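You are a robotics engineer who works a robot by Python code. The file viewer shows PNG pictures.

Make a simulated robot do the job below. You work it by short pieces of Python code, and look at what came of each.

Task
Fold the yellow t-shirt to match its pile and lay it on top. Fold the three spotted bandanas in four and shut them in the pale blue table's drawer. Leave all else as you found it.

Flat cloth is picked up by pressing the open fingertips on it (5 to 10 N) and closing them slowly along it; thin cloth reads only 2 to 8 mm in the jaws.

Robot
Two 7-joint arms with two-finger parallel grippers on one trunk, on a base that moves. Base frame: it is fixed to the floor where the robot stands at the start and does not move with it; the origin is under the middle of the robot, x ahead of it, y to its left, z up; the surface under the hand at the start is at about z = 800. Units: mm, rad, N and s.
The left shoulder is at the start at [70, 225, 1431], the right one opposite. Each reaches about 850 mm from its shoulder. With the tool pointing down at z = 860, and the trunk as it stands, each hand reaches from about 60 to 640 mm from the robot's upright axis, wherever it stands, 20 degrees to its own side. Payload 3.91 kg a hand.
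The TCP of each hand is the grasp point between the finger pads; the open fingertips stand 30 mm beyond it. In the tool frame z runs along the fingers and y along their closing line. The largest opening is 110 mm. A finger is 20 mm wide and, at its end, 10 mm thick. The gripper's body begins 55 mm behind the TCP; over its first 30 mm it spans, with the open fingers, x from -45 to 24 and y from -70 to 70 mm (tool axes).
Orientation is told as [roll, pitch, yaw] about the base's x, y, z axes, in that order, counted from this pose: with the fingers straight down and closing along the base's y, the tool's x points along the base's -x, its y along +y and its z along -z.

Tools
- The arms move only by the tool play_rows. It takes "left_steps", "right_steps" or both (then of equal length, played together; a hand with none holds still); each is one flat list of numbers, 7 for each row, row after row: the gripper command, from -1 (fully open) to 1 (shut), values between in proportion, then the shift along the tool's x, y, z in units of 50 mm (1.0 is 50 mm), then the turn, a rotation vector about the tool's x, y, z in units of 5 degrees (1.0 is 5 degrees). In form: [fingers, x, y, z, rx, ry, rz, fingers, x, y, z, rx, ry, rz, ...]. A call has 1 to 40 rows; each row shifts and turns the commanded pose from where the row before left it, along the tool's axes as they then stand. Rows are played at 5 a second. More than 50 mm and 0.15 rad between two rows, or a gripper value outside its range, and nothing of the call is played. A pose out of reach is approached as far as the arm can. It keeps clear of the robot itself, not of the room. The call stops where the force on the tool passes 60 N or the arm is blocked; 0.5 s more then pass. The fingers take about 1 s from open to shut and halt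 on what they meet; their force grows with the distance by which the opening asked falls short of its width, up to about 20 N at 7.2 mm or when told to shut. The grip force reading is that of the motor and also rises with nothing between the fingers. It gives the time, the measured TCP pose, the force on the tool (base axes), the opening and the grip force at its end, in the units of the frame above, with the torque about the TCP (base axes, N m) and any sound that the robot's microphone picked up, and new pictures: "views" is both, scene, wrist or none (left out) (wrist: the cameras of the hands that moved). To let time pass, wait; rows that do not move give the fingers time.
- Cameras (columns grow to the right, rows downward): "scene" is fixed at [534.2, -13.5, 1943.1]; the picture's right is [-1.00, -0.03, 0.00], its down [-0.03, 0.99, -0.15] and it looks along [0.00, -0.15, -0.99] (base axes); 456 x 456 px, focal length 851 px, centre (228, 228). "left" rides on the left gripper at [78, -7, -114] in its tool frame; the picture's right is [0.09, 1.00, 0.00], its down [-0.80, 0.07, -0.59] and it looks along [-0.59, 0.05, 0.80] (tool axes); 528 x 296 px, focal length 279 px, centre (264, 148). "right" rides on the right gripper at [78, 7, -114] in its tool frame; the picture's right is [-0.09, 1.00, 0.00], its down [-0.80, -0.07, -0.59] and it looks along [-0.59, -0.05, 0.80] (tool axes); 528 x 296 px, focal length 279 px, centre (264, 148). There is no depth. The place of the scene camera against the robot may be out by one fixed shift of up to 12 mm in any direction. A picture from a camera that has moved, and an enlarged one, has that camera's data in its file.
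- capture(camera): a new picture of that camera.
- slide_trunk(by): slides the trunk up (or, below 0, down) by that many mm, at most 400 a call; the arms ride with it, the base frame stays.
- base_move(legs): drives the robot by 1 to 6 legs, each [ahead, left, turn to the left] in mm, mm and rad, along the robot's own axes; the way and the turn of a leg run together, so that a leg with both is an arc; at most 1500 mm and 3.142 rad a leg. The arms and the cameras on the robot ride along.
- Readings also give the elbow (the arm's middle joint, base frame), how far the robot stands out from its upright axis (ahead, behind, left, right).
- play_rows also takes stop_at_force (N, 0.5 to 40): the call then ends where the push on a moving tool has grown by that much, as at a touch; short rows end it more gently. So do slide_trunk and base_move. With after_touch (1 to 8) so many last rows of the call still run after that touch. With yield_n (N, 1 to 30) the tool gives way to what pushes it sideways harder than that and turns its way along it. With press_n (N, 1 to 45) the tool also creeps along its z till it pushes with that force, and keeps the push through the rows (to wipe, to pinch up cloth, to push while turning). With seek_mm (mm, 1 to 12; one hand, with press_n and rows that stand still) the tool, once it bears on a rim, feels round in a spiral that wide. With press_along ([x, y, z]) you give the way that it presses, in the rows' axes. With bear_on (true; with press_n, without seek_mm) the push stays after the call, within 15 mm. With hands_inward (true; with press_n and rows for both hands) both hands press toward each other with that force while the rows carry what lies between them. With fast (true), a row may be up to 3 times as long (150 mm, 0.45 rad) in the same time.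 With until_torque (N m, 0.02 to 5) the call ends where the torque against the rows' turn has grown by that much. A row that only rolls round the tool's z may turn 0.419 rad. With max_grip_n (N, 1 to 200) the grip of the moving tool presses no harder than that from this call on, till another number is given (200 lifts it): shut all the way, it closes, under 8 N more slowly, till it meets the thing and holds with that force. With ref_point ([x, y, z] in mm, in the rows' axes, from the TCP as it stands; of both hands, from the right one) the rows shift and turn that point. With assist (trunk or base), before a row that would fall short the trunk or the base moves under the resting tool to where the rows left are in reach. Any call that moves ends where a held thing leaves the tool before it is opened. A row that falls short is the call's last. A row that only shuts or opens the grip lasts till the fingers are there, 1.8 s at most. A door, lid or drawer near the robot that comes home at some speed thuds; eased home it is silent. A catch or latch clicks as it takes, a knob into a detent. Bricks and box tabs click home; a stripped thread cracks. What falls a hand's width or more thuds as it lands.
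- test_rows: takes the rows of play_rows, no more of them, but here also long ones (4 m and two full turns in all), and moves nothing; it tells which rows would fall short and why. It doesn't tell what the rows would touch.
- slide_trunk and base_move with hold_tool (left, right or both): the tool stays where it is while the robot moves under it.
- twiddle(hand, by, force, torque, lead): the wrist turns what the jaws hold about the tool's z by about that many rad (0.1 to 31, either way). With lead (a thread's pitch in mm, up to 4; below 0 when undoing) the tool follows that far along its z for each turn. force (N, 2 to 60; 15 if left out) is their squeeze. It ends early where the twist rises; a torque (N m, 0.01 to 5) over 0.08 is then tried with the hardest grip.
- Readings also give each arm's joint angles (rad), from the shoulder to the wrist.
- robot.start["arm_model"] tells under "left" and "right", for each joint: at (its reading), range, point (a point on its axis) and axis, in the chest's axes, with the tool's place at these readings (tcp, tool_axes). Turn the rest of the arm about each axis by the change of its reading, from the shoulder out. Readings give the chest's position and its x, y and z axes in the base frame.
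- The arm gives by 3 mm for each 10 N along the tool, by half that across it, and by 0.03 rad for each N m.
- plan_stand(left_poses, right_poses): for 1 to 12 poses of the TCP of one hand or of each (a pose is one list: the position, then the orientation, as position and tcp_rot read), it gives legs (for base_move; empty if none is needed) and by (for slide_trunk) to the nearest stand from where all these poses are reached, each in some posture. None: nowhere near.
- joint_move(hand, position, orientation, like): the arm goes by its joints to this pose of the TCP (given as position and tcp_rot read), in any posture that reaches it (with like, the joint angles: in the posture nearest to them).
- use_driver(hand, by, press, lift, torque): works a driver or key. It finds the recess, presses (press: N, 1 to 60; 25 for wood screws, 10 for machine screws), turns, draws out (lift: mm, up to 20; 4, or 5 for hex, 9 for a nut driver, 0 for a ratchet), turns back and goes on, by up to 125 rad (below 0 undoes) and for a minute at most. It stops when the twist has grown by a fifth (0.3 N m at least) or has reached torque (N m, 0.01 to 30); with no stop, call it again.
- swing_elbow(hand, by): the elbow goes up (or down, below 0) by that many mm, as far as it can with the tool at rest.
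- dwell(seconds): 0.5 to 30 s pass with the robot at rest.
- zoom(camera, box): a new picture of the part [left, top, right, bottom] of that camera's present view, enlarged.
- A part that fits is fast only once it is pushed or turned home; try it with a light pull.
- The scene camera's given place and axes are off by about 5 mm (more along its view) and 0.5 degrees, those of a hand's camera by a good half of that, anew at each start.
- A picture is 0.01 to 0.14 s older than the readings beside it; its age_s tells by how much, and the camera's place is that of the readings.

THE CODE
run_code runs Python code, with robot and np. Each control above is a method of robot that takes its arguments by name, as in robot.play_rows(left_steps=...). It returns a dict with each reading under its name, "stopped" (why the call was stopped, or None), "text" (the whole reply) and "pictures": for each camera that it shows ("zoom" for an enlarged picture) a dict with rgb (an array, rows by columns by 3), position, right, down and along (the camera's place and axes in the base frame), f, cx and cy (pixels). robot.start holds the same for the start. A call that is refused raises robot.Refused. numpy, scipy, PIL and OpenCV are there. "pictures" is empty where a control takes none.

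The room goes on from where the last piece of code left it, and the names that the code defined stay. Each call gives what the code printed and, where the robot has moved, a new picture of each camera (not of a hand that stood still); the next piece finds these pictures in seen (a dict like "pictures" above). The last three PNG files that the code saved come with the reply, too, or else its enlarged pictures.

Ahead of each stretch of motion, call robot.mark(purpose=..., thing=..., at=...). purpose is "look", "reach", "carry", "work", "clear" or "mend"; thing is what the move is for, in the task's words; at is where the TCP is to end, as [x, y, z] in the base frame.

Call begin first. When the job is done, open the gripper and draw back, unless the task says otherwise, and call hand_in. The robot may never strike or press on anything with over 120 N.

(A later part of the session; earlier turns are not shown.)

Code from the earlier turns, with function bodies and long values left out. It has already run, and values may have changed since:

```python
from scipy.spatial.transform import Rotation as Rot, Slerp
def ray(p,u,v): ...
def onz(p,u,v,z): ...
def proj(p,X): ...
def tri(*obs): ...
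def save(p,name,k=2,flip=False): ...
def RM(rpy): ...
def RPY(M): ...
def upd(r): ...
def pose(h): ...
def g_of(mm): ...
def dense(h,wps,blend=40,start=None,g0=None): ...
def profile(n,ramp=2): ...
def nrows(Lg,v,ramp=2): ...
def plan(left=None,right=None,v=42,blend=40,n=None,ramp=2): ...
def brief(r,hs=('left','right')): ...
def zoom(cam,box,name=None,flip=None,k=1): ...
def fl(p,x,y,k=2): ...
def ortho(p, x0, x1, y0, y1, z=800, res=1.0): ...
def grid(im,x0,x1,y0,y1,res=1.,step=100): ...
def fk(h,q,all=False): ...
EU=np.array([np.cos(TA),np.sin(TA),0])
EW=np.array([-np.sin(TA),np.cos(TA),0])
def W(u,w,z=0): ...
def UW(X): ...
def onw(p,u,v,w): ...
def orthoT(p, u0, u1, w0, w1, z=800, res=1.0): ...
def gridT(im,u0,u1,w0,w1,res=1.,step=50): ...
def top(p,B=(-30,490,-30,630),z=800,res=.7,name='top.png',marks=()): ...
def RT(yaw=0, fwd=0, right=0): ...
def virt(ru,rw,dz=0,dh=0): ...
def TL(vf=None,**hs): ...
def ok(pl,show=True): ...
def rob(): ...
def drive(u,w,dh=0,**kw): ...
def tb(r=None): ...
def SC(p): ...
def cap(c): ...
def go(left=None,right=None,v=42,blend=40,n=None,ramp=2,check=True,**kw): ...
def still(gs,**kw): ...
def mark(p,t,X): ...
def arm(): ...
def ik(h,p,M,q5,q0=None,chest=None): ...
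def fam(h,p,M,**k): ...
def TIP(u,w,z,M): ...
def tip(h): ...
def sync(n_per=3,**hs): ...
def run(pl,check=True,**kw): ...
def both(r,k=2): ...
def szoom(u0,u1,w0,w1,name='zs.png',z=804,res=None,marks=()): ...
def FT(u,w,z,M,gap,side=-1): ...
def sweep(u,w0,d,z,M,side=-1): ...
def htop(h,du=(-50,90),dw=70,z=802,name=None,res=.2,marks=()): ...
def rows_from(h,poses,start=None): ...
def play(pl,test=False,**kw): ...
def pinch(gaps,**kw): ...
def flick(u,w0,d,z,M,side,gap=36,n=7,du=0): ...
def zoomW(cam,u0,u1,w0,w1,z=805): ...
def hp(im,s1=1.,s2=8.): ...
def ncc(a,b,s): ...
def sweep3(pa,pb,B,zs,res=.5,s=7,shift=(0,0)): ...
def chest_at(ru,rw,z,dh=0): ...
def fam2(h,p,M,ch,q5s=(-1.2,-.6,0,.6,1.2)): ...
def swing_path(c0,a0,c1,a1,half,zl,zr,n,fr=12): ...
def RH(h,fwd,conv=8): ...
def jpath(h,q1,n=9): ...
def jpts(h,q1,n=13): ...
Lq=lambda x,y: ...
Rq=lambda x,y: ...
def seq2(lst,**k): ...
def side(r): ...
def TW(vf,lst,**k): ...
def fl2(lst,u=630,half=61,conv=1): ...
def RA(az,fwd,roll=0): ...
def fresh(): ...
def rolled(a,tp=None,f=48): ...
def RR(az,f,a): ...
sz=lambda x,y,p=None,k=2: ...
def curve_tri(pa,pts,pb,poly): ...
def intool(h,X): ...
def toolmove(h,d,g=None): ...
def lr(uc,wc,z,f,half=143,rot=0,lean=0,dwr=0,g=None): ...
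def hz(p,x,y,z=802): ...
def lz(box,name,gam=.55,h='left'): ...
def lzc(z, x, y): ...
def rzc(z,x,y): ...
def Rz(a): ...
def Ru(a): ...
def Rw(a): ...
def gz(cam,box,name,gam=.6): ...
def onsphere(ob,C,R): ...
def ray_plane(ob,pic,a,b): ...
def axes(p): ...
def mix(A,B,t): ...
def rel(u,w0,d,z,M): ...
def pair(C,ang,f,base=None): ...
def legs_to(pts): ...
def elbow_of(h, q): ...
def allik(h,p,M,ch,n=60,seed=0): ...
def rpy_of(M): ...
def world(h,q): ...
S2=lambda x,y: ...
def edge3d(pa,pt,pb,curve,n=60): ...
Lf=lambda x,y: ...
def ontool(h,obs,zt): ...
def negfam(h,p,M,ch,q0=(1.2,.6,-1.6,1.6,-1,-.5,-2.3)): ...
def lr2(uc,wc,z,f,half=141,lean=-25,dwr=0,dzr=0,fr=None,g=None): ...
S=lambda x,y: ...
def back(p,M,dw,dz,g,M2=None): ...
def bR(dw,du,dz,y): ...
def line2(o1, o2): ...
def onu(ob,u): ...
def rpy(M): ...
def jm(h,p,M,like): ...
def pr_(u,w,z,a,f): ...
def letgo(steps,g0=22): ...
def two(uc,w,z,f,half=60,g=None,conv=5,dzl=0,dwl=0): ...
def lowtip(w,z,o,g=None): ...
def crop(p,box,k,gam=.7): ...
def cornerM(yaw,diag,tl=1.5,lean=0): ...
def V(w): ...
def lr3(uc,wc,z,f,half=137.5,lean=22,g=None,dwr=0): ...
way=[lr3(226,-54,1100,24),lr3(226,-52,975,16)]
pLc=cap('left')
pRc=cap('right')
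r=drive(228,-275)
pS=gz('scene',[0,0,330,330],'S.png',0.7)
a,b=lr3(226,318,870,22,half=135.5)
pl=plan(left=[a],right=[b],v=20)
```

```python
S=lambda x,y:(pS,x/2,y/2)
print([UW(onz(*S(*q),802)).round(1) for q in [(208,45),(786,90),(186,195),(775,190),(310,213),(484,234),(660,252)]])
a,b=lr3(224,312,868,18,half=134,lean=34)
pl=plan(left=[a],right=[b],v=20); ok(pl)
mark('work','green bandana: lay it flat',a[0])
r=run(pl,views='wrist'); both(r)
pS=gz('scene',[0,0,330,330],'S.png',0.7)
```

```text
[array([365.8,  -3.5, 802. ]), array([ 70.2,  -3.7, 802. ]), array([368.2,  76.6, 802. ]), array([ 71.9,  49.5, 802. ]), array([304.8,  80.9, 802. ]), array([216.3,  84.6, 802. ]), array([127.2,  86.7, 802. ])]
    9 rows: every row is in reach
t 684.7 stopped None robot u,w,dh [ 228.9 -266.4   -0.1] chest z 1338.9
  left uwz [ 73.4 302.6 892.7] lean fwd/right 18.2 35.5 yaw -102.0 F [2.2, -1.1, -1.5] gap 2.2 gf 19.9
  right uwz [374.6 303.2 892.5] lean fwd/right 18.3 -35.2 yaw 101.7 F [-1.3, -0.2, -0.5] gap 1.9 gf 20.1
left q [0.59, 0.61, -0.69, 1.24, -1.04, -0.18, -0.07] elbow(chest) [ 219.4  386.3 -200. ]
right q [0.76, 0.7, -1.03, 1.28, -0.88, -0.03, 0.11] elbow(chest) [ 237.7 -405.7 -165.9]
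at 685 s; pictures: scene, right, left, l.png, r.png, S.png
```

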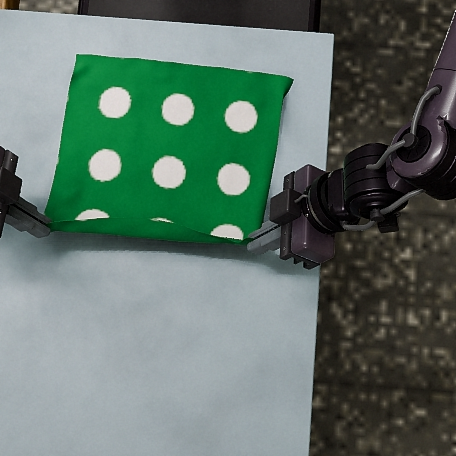

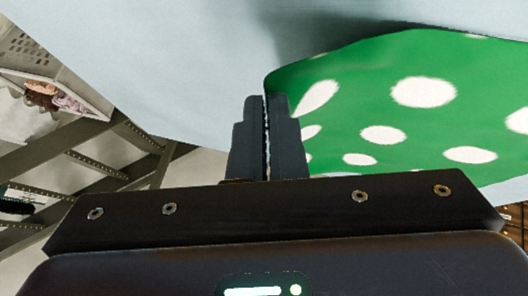

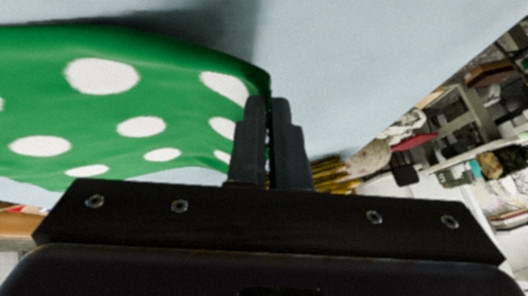

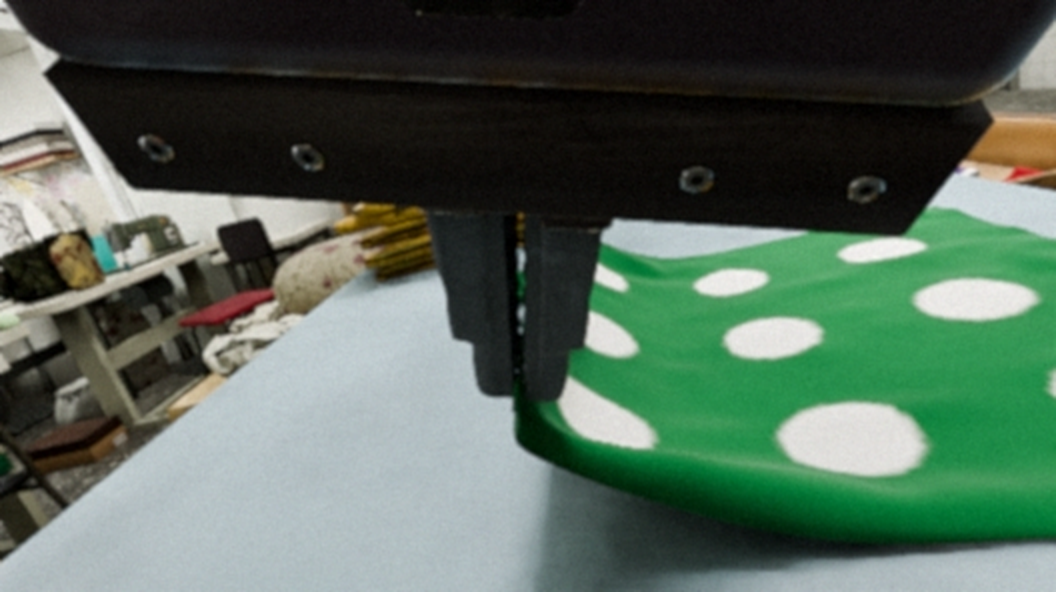

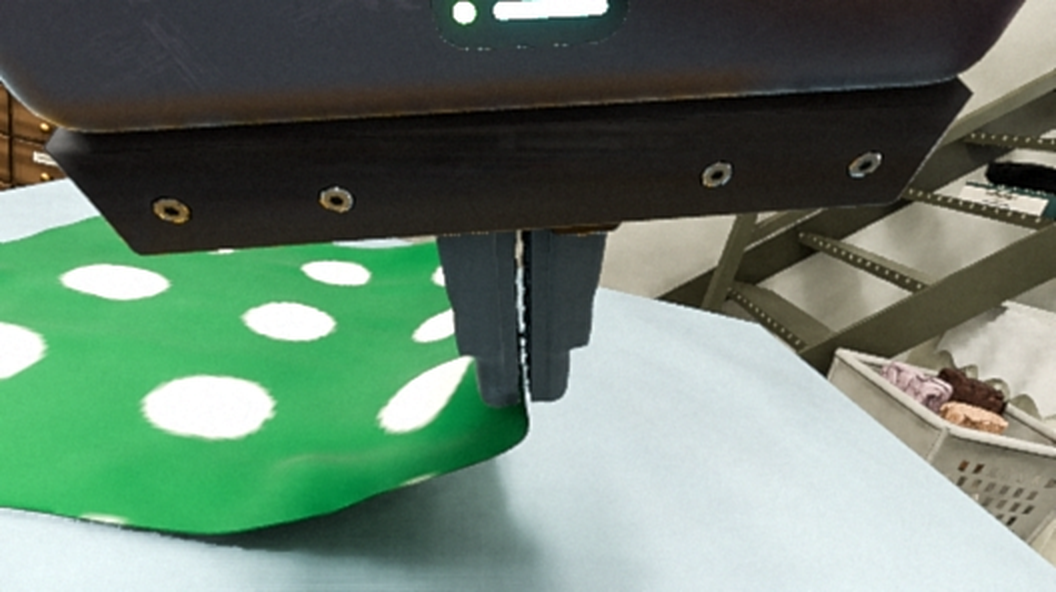

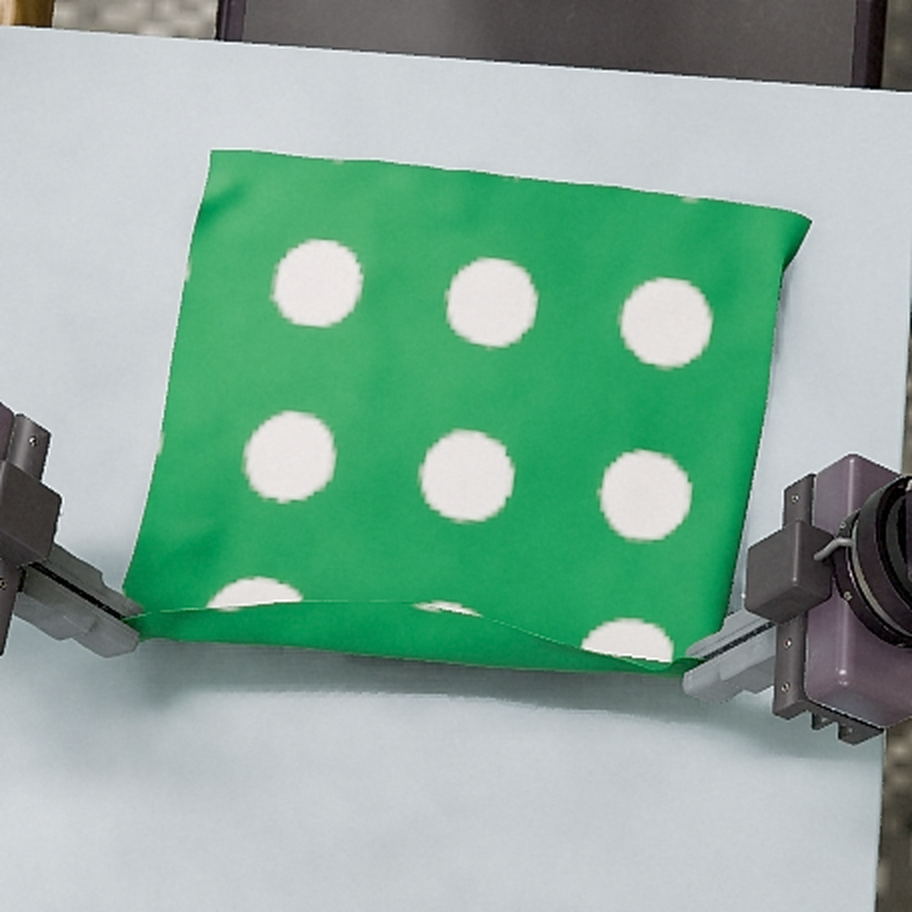

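```python
S=lambda x,y:(pS,x/2,y/2)
print([UW(onz(*S(*q),802)).round(1) for q in [(211,150),(812,218),(783,265),(752,480),(188,275),(160,440),(317,283),(492,302),(666,322),(289,456),(466,475),(645,495)]])
gz('scene',[235,55,315,215],'S.png',0.5); gz('left',[0,0,300,130],'L.png',0.5);
gz('left',[225,50,325,140],'L2.png',.45);
```

```text
[array([358.2,  52. , 802. ]), array([ 52.3,  62.7, 802. ]), array([ 65.1,  88.4, 802. ]), array([ 72.4, 199.7, 802. ]), array([362.5, 118.1, 802. ]), array([367. , 203.6, 802. ]), array([297.5, 116.9, 802. ]), array([209.1, 119.5, 802. ]), array([121.3, 122.7, 802. ]), array([302.3, 206.5, 802. ]), array([213.9, 208.8, 802. ]), array([124.6, 211.6, 802. ])]
at 685 s; pictures: S.png, L.png, L2.png
```

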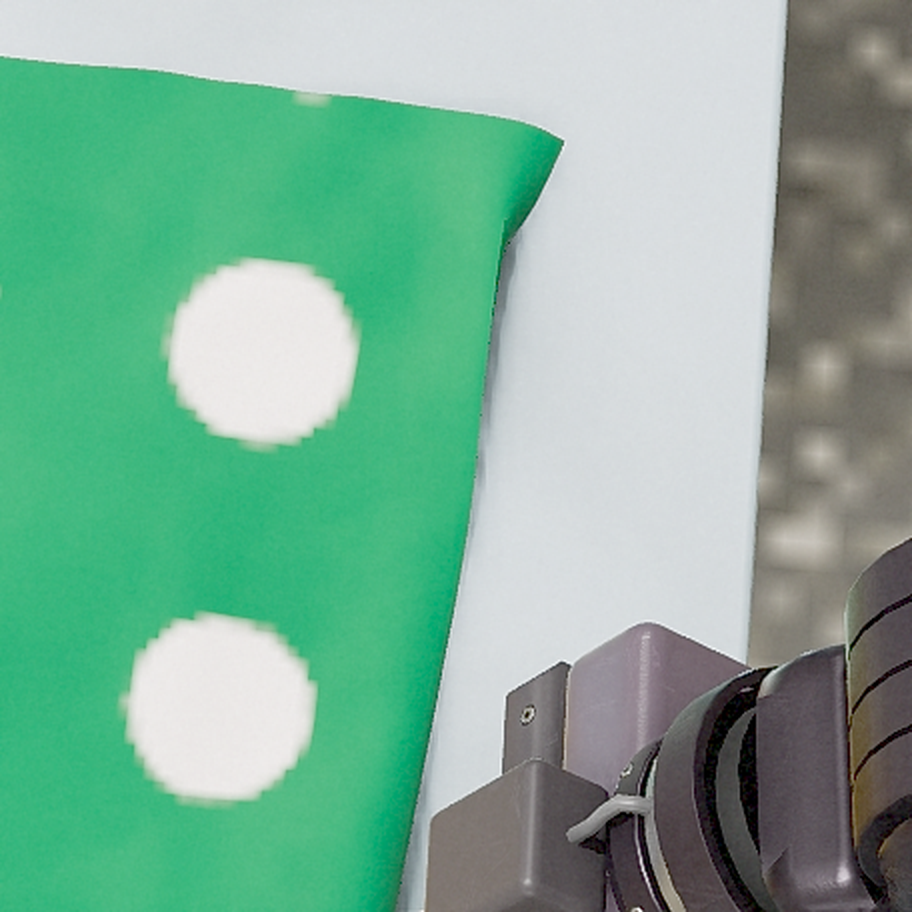

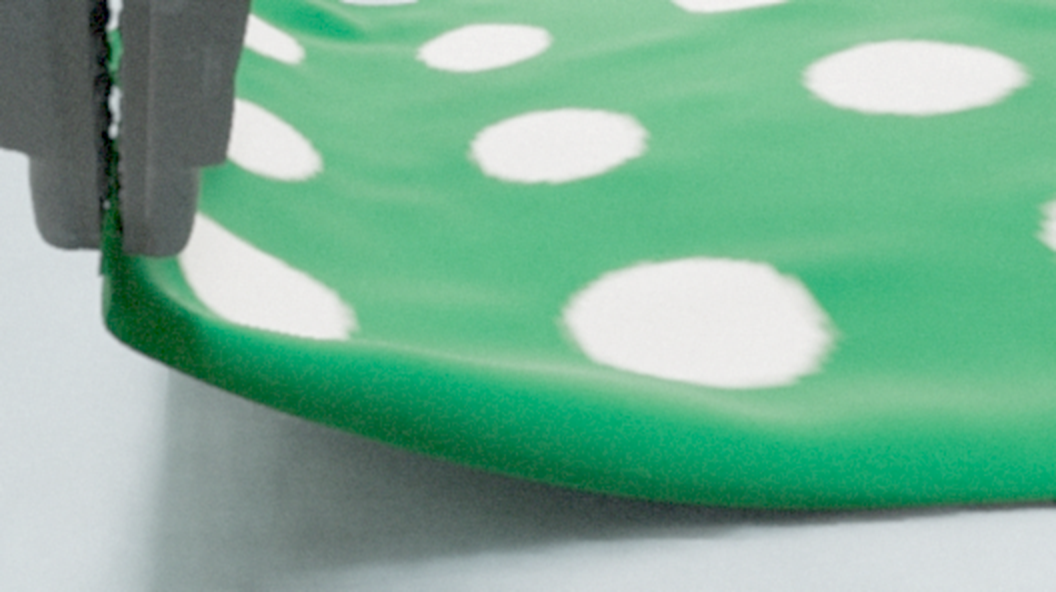

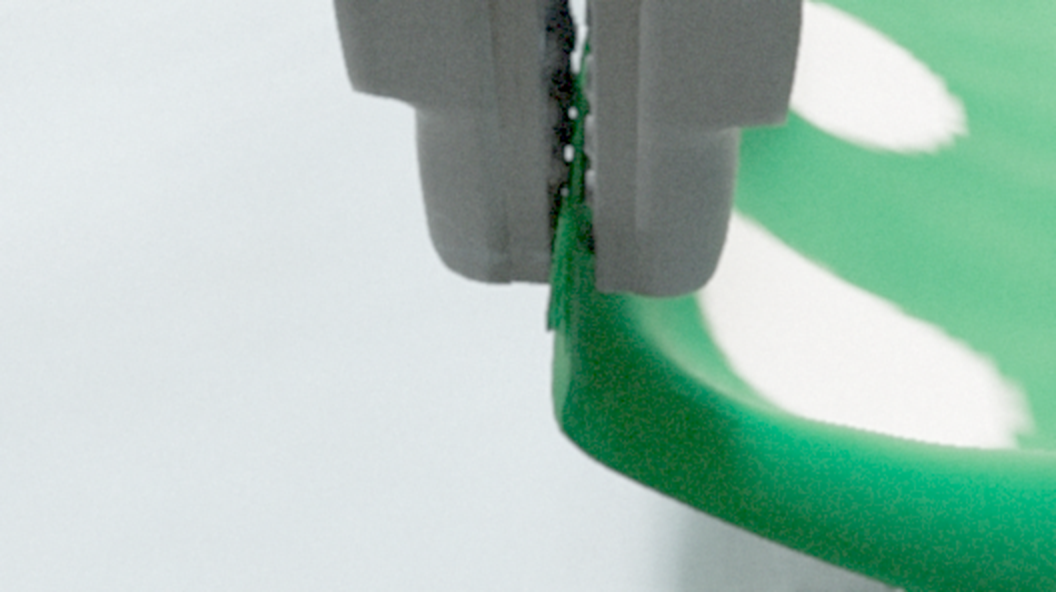

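```python
pts=[(221,290,905,22,6),(218,234,928,28,14),(216,178,908,32,20),(214,121,862,33,24)]
LL=[lr3(uc,w+d/2,z,f,half=134.5,lean=32,dwr=-d) for uc,w,z,f,d in pts]
pl=sync(2.6,left=[x[0] for x in LL],right=[x[1] for x in LL]); ok(pl)
mark('work','green bandana: first fold',LL[-1][0][0])
r=run(pl,views='wrist'); both(r)
pS=gz('scene',[30,20,310,220],'S.png',0.6)
```

```text
12 rows: every row is in reach
t 687.8 stopped None robot u,w,dh [ 228.9 -266.4   -0.1] chest z 1338.1
  left uwz [ 63.  118.9 883.8] lean fwd/right 32.7 36.7 yaw -108.6 F [2.7, 0.2, -0.4] gap 2.2 gf 20.1
  right uwz [365.3  94.5 884.2] lean fwd/right 32.9 -36.8 yaw 108.7 F [-2.2, 0.2, 1.4] gap 1.9 gf 19.7
left q [-0.18, 1.04, -0.58, 2.0, -0.37, -0.25, -0.2] elbow(chest) [  55.7  478.8 -160. ]
right q [0.18, 1.17, -1.13, 2.06, -0.11, -0.3, -0.1] elbow(chest) [ 100.6 -494.1 -128.9]
at 688 s; pictures: scene, right, left, l.png, r.png, S.png
```

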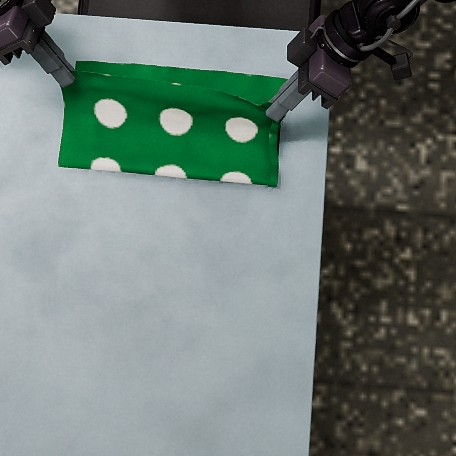

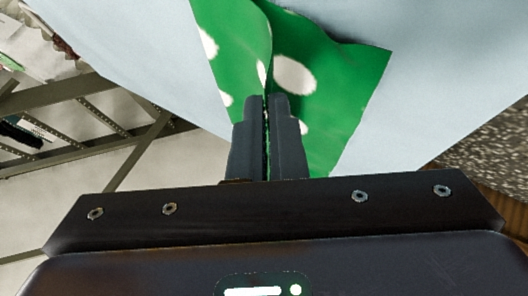

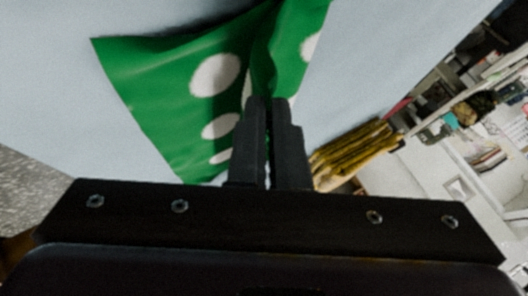

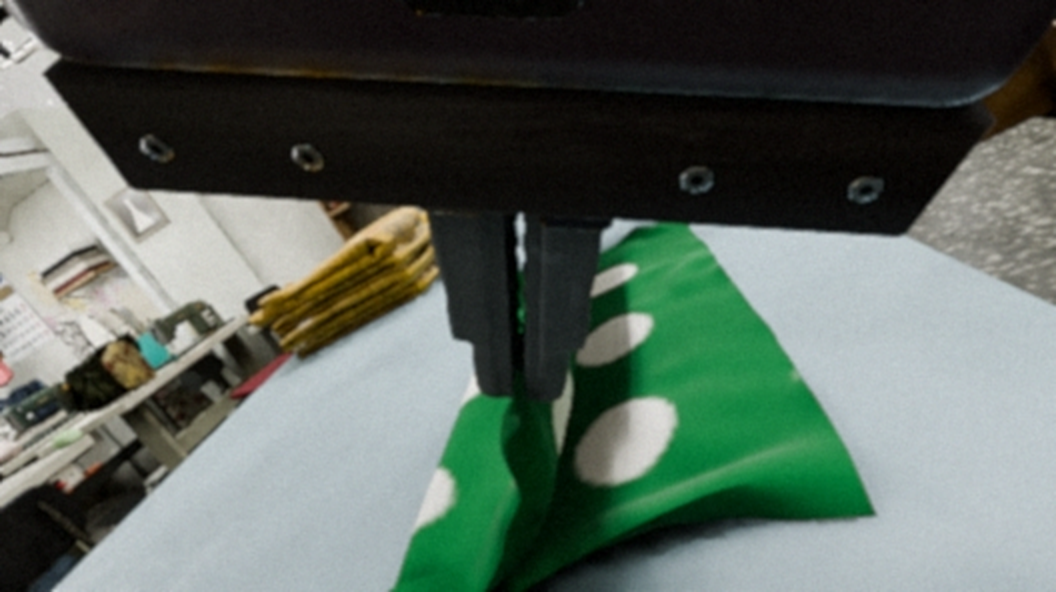

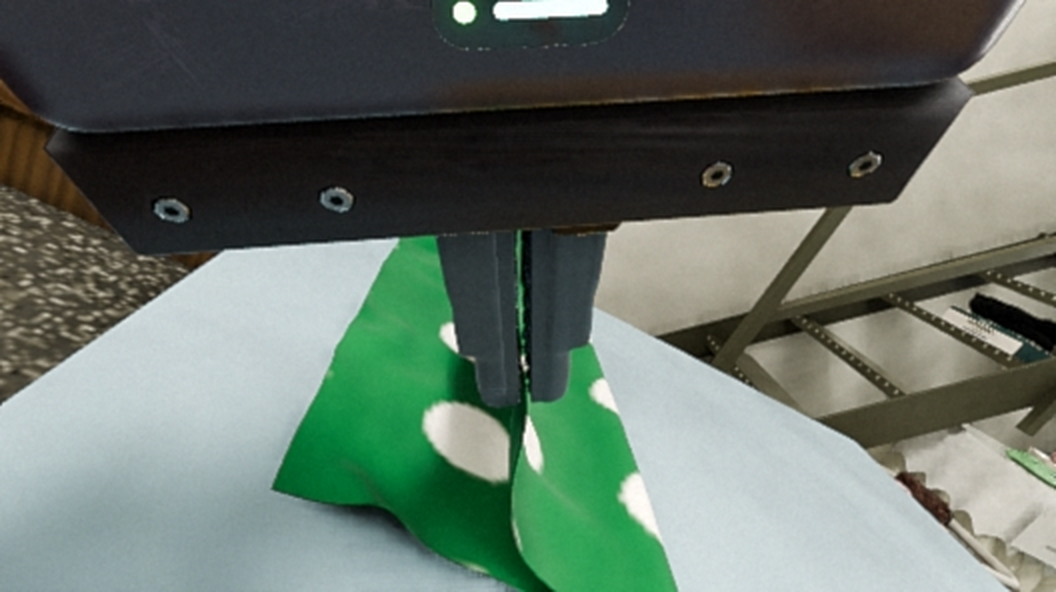

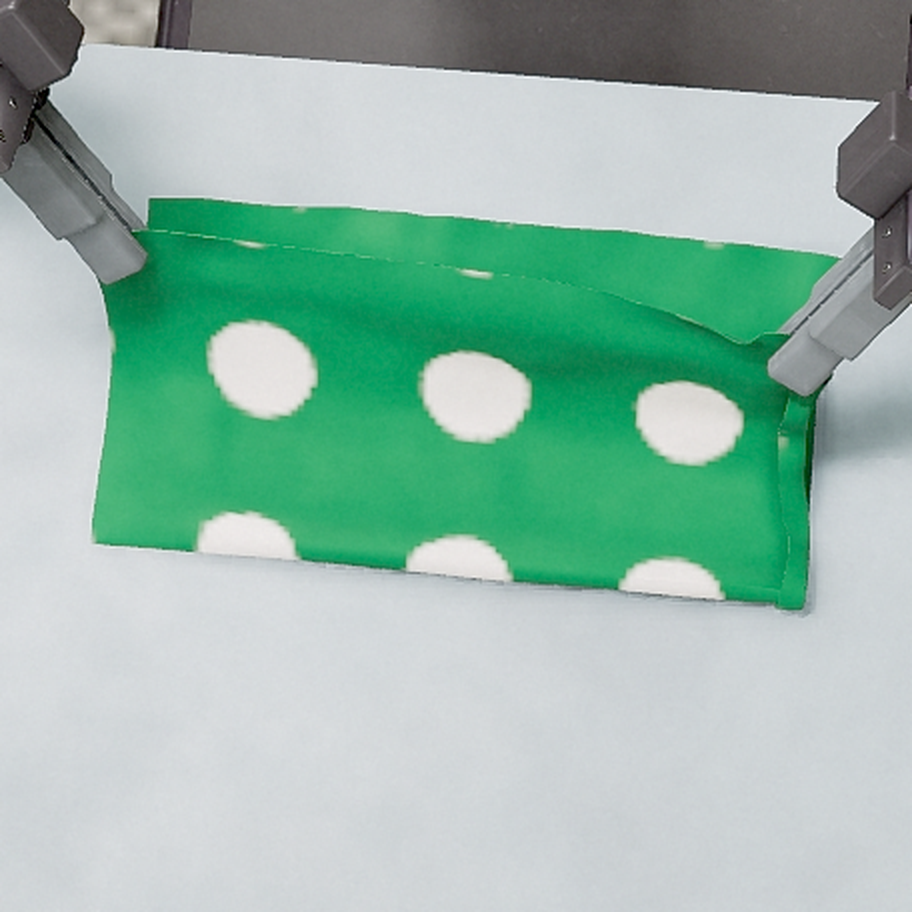

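```python
pLc=r['pictures']['left']; pRc=r['pictures']['right']; S=lambda x,y:(pS,x/2,y/2)
print('L free',hz(pLc,875,514).round(1),'R free',hz(pRc,274,488).round(1))
for q,z in [((148,198),802),((300,209),802),((510,223),802),((713,243),802),((93,543),805),((245,555),805),((458,577),805),((672,597),805),((803,608),806)]:
    print(q,UW(onz(*S(*q),z)).round(1))
print('top spots (z~815)',[UW(onz(*S(*q),818)).round(1) for q in [(262,369),(475,396),(689,423)]])
print(tip('left'),tip('right'))
```

```text
L free [ 49.7  65.8 802. ] R free [358.9  59.6 802. ]
(148, 198) [358.4  61.6 802. ]
(300, 209) [292.9  61.1 802. ]
(510, 223) [202.5  60.  802. ]
(713, 243) [115.1  61.7 802. ]
(93, 543) [364.3 214.7 805. ]
(245, 555) [300.1 214.6 805. ]
(458, 577) [210.2 216.6 805. ]
(672, 597) [120.1 217.8 805. ]
(803, 608) [ 65.1 218.2 806. ]
top spots (z~815) [array([299.2, 137.5, 818. ]), array([209.1, 141.8, 818. ]), array([118.9, 146. , 818. ])]
[ 78.9 132.7 862.4] [349.3 108.3 862.9]
at 688 s; pictures: none, as the robot has not moved
```

```python
def hands(l,r_,z,f=33,lean=32,g=None): return TIP(l[0],l[1],z,RT(-90,f,lean))+(g,),TIP(r_[0],r_[1],z,RT(90,f,-lean))+(g,)
way=[hands((78,101),(348.5,78),843),hands((77.5,87),(348.5,65),821)]
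pl=sync(3,left=[x[0] for x in way],right=[x[1] for x in way]); ok(pl)
mark('work','green bandana: first fold',way[-1][0][0])
r=run(pl,views='wrist'); both(r)
pS=gz('scene',[30,20,310,220],'S.png',0.6)
```

```text
8 rows: every row is in reach
t 689.9 stopped None robot u,w,dh [ 228.9 -266.4   -0.1] chest z 1338.1
  left uwz [ 61.9  73.9 841.9] lean fwd/right 33.1 36.8 yaw -108.7 F [1.0, -0.7, -0.4] gap 2.2 gf 20.6
  right uwz [364.2  51.8 842. ] lean fwd/right 32.8 -36.8 yaw 108.8 F [-0.9, -0.3, 2.8] gap 1.9 gf 19.5
left q [-0.3, 1.03, -0.64, 1.95, -0.2, -0.2, -0.34] elbow(chest) [  34.3  475.6 -162. ]
right q [0.08, 1.13, -1.2, 2.0, 0.06, -0.26, -0.23] elbow(chest) [  85.7 -489.  -142.9]
at 690 s; pictures: scene, right, left, l.png, r.png, S.png
```

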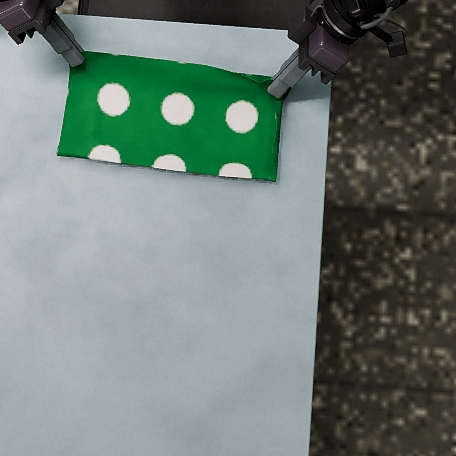

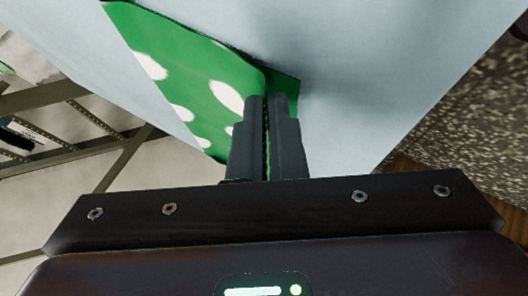

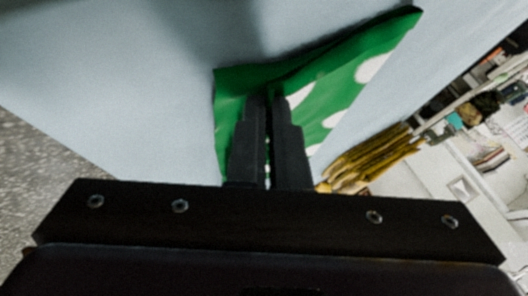

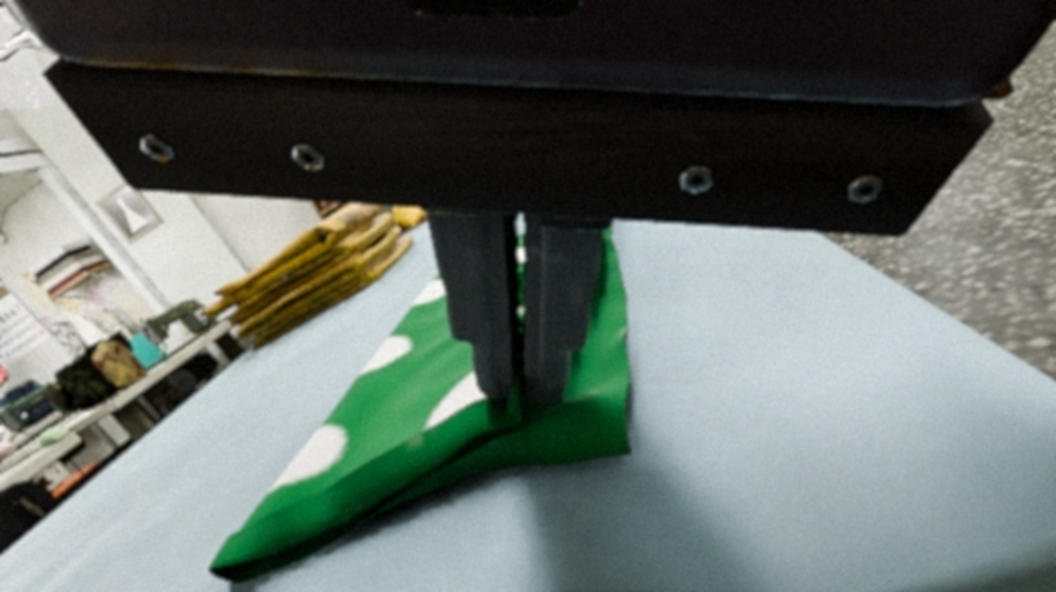

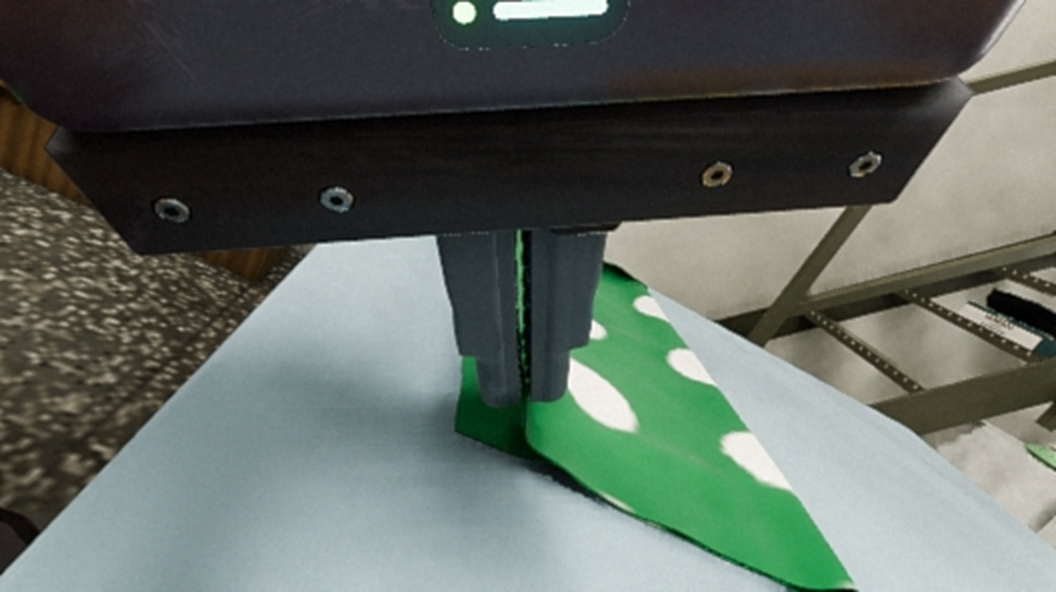

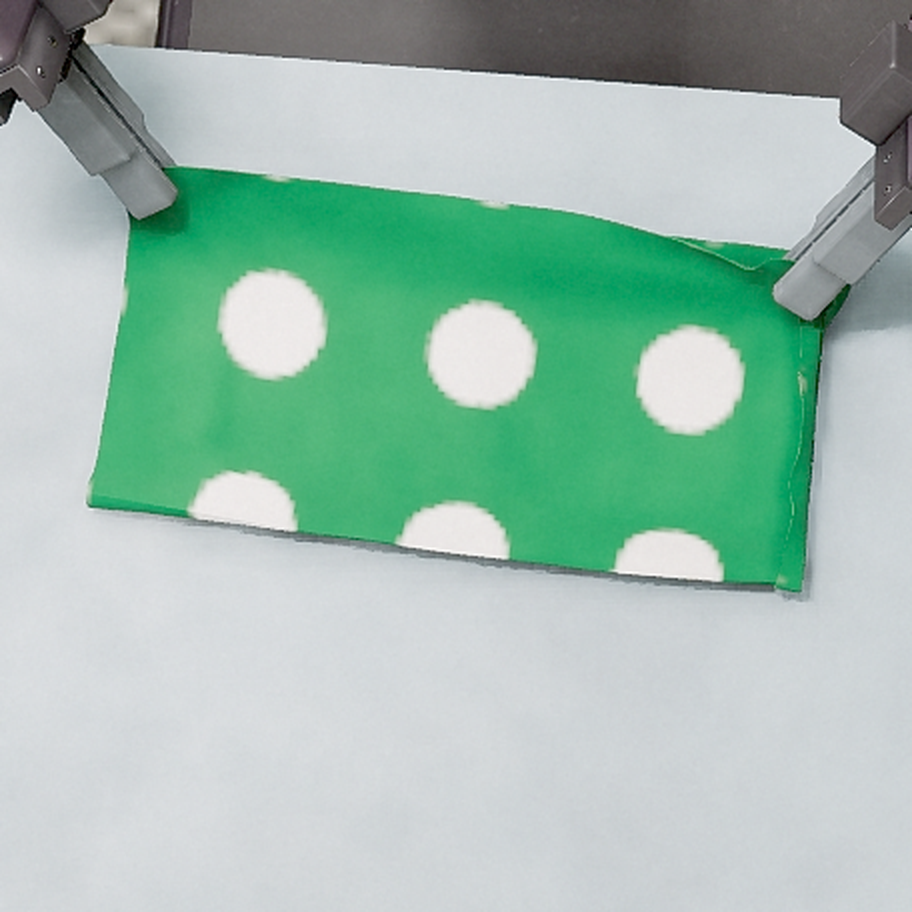

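```python
pLc=r['pictures']['left']; pRc=r['pictures']['right']; S=lambda x,y:(pS,x/2,y/2)
print('L free',hz(pLc,628,453).round(1),'R free',hz(pRc,455,431).round(1))
print('edge marks',[UW(onz(*S(*q),818)).round(1) for q in [(278,177),(494,203)]])
print('top spots',[UW(onz(*S(*q),805)).round(1) for q in [(272,324),(482,354),(690,380)]])
print('crease',[UW(onz(*S(*q),806)).round(1) for q in [(87,505),(243,524),(453,551),(668,577),(800,590)]])
print('side marks',UW(onz(*S(124,300),803)).round(1),hz(pRc,618,503,803).round(1))
```

```text
L free [ 50.1  66.6 802. ] R free [360.8  52.8 802. ]
edge marks [array([301. ,  53.3, 818. ]), array([208.8,  57.3, 818. ])]
top spots [array([299.1, 113.8, 805. ]), array([209. , 119.6, 805. ]), array([120.1, 123.7, 805. ])]
crease [array([368.4, 198.9, 806. ]), array([302.2, 201.6, 806. ]), array([213.2, 205.9, 806. ]), array([122.5, 209.6, 806. ]), array([ 67. , 210.6, 806. ])]
side marks [363.4 107.9 803. ] [363.2 105.8 803. ]
at 690 s; pictures: none, as the robot has not moved
```

```python
g=g_of(16); pl={}
for h,sg in (('left',-1),('right',1)):
    p,M=pose(h)
    pl[h]=[(p+sg*du*EU+dw*EW+np.array([0,0,dz]),M,g) for du,dw,dz in [(0,0,1),(0,0,1),(0,0,1),(4,-5,1),(11,-12,1),(20,-22,3),(29,-32,10),(34,-39,26),(35,-42,48),(35,-42,66)]]
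ok(pl)
mark('clear','green bandana',pl['left'][-1][0])
r=run(pl,views='wrist'); both(r)
pS=gz('scene',[30,20,310,220],'S.png',0.6)
```

```text
10 rows: every row is in reach
t 693.4 stopped None robot u,w,dh [ 228.9 -266.4   -0.1] chest z 1338.1
  left uwz [ 26.7  32.1 907.2] lean fwd/right 33.2 36.5 yaw -108.8 F [1.8, 0.9, -2.3] gap 16.1 gf 0.1
  right uwz [399.3   9.2 908.2] lean fwd/right 33.3 -37.0 yaw 109.0 F [-1.2, -1.8, 0.5] gap 15.8 gf 0.1
left q [-0.57, 1.43, -0.54, 2.22, 0.04, -0.15, -0.18] elbow(chest) [ 54.1 520.7 -53. ]
right q [-0.02, 1.44, -1.2, 2.26, 0.18, -0.23, -0.21] elbow(chest) [  73.6 -519.7  -58. ]
at 693 s; pictures: scene, right, left, l.png, r.png, S.png
```

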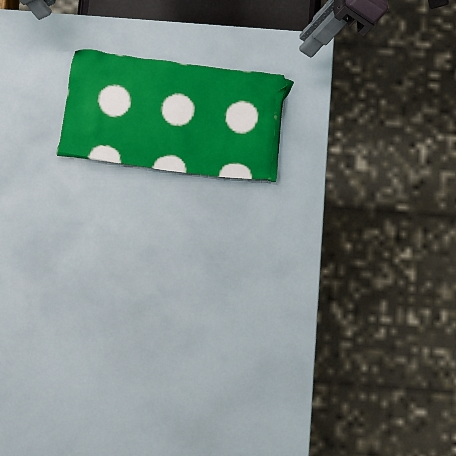

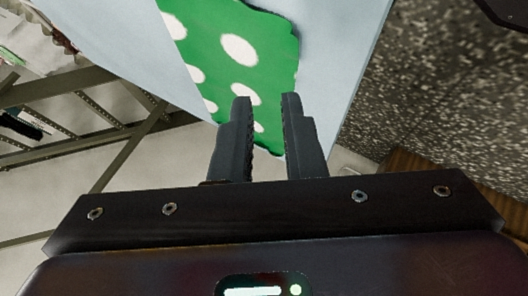

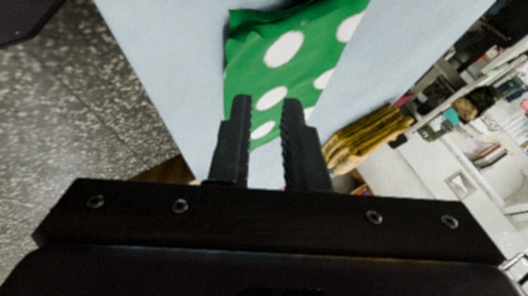

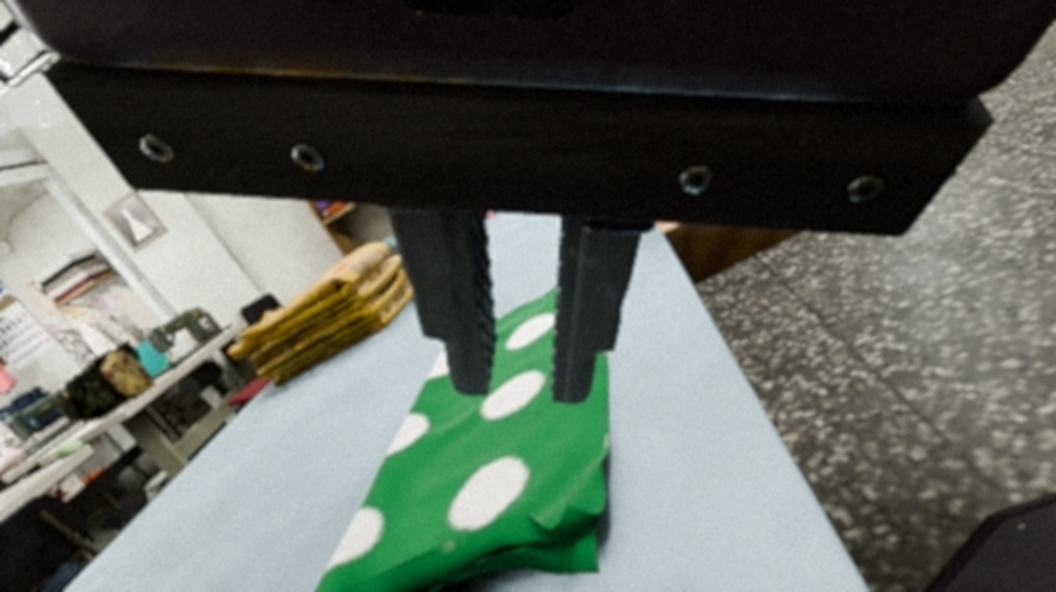

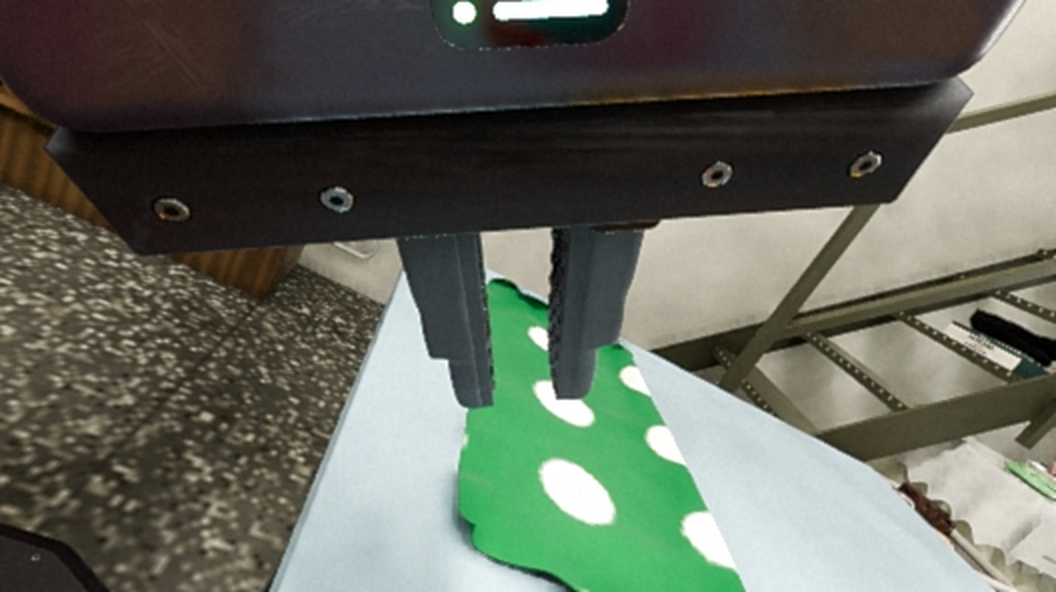

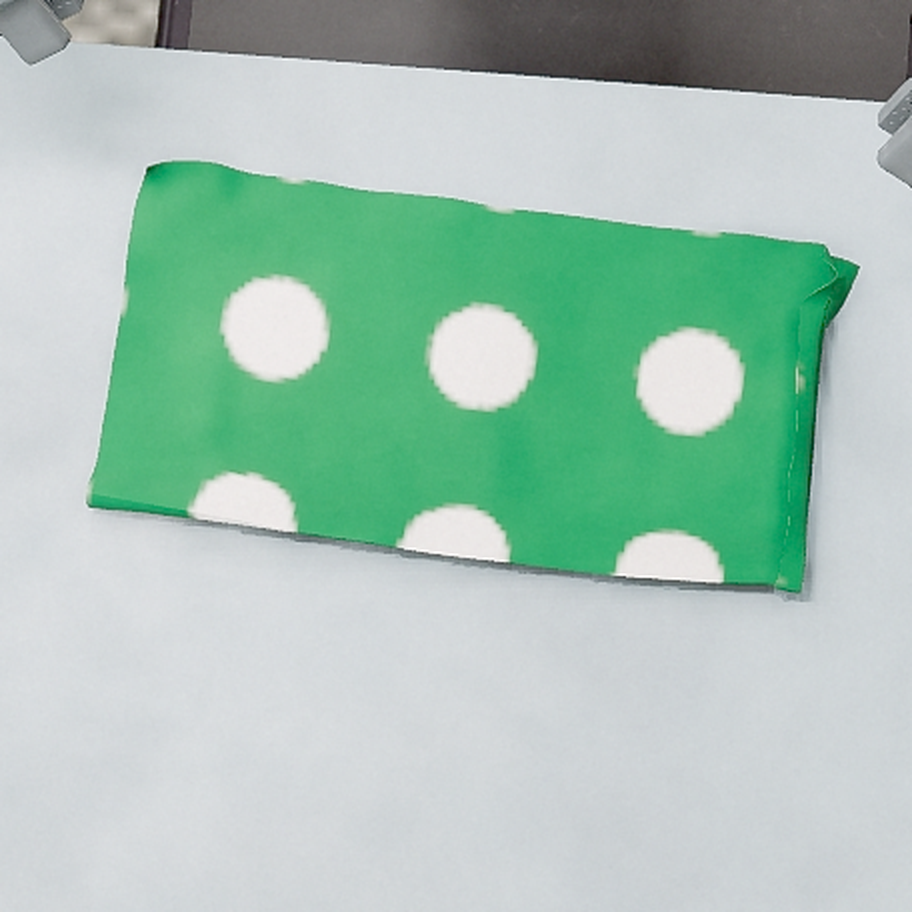

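```python
pS2=gz('scene',[255,55,315,115],'S.png',0.5); pLz=gz('left',[200,0,300,70],'L.png',0.5); pRz=gz('right',[200,0,330,70],'R.png',0.6)
```

```text
at 693 s; pictures: S.png, L.png, R.png
```

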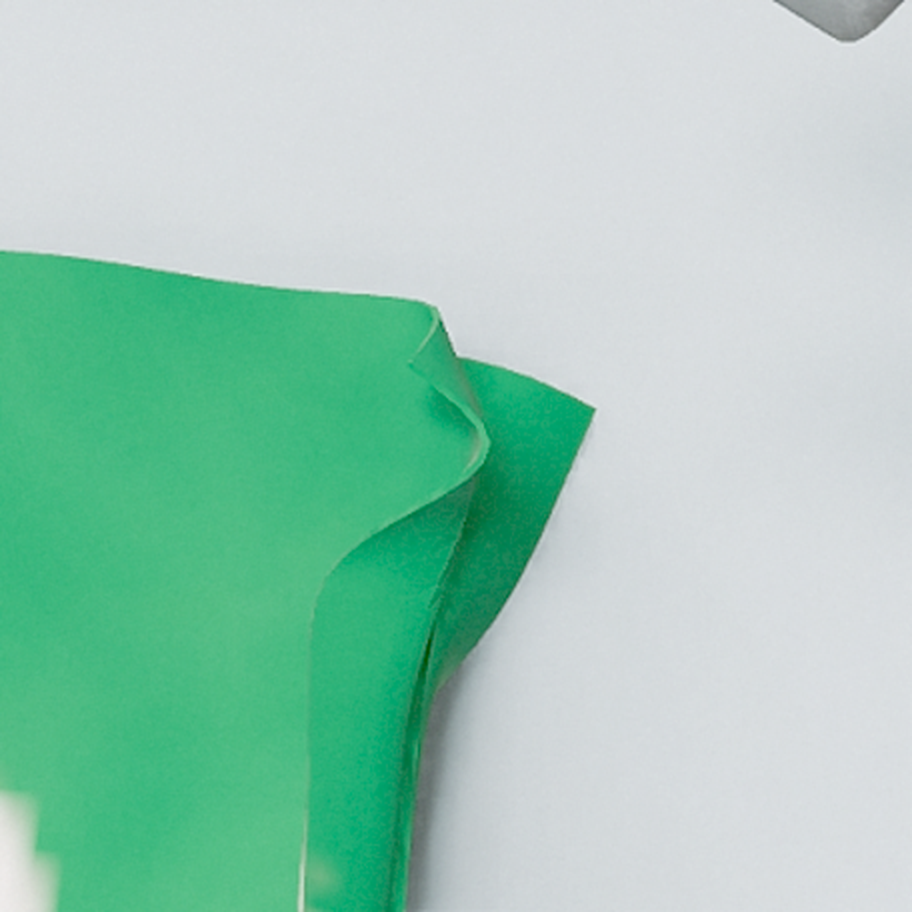

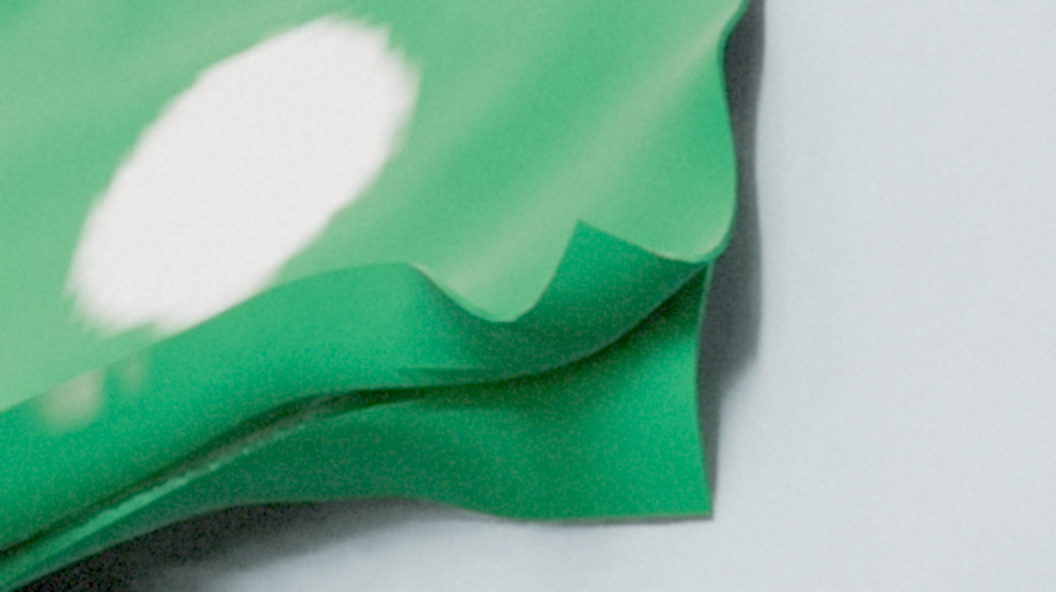

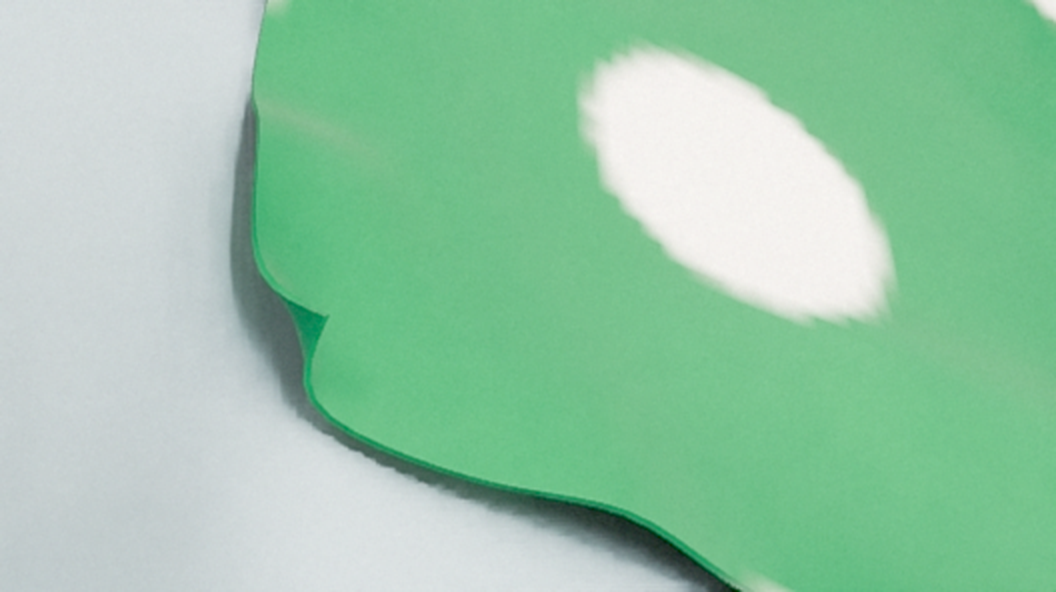

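```python
top(cap('scene'),B=(20,420,0,260),z=804,res=.45,name='top.png',marks=[(214,191),(206.8,75.5)])
tilt=-3.2
MLp=RT(-180+tilt,-4); MRp=RT(tilt,5); gp=g_of(62)
wl=[(*TIP(110,110,905,RT(-115,18,20)),g_of(35)),(*TIP(185,180,885,RT(-160,2,5)),g_of(55)),(*TIP(214,191,850,MLp),gp)]
wr=[(*TIP(320,40,895,RT(60,28,-20)),g_of(35)),(*TIP(245,58,872,RT(18,20,-5)),g_of(55)),(*TIP(208,72,846,RT(tilt,11)),gp)]
pl=sync(5.4,left=wl,right=wr); ok(pl)
for h in pl: print(max(Rot.from_matrix(a[1].T@b[1]).magnitude() for a,b in zip(pl[h],pl[h][1:])))
```

```text
18 rows: every row is in reach
0.15236305377534617
0.15298870708682313
at 693 s; pictures: scene, top.png
```

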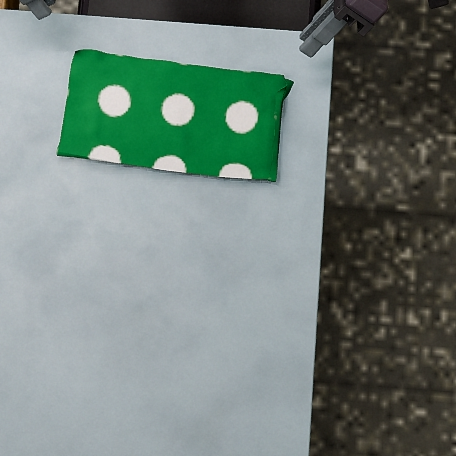

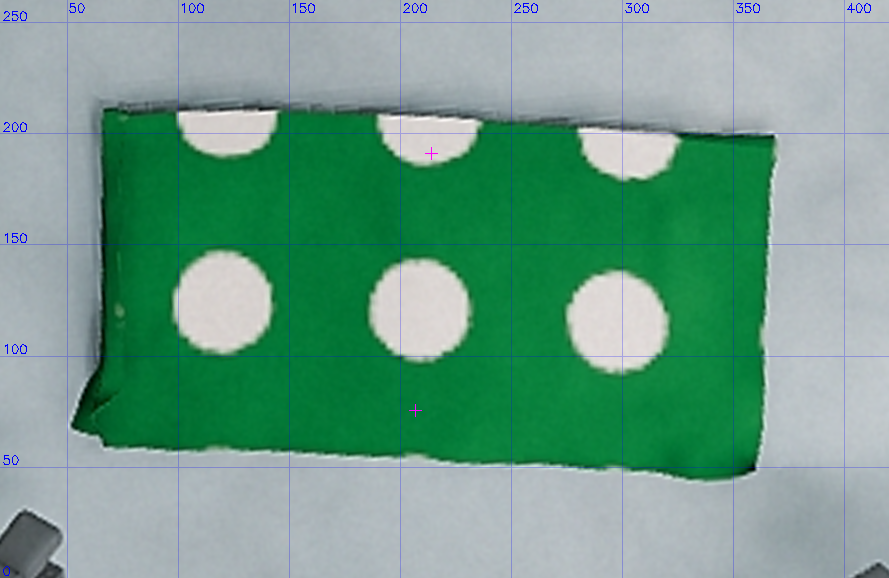

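```python
pl=sync(6.2,left=wl,right=wr); ok(pl)
mark('reach','green bandana: middle line, for the second fold',wl[-1][0])
r=run(pl,views='wrist'); both(r)
```

```text
21 rows: every row is in reach
t 698.1 stopped None robot u,w,dh [ 228.9 -266.4   -0.1] chest z 1338.6
  left uwz [215.1 193.2 879.8] lean fwd/right -4.1 -0.1 yaw 176.7 F [0.1, 1.1, 0.2] gap 61.2 gf 0.0
  right uwz [208.1  65.3 874.2] lean fwd/right 10.9 0.3 yaw -2.9 F [1.1, -0.6, 0.8] gap 60.7 gf 0.0
left q [1.15, 0.17, -1.6, 1.18, -1.36, -0.29, -0.64] elbow(chest) [ 338.2  255.4 -121.5]
right q [0.04, 0.24, -0.99, 1.85, 0.11, -1.57, 0.95] elbow(chest) [  90.4 -279.3 -294.3]
at 698 s; pictures: scene, right, left, l.png, r.png
```

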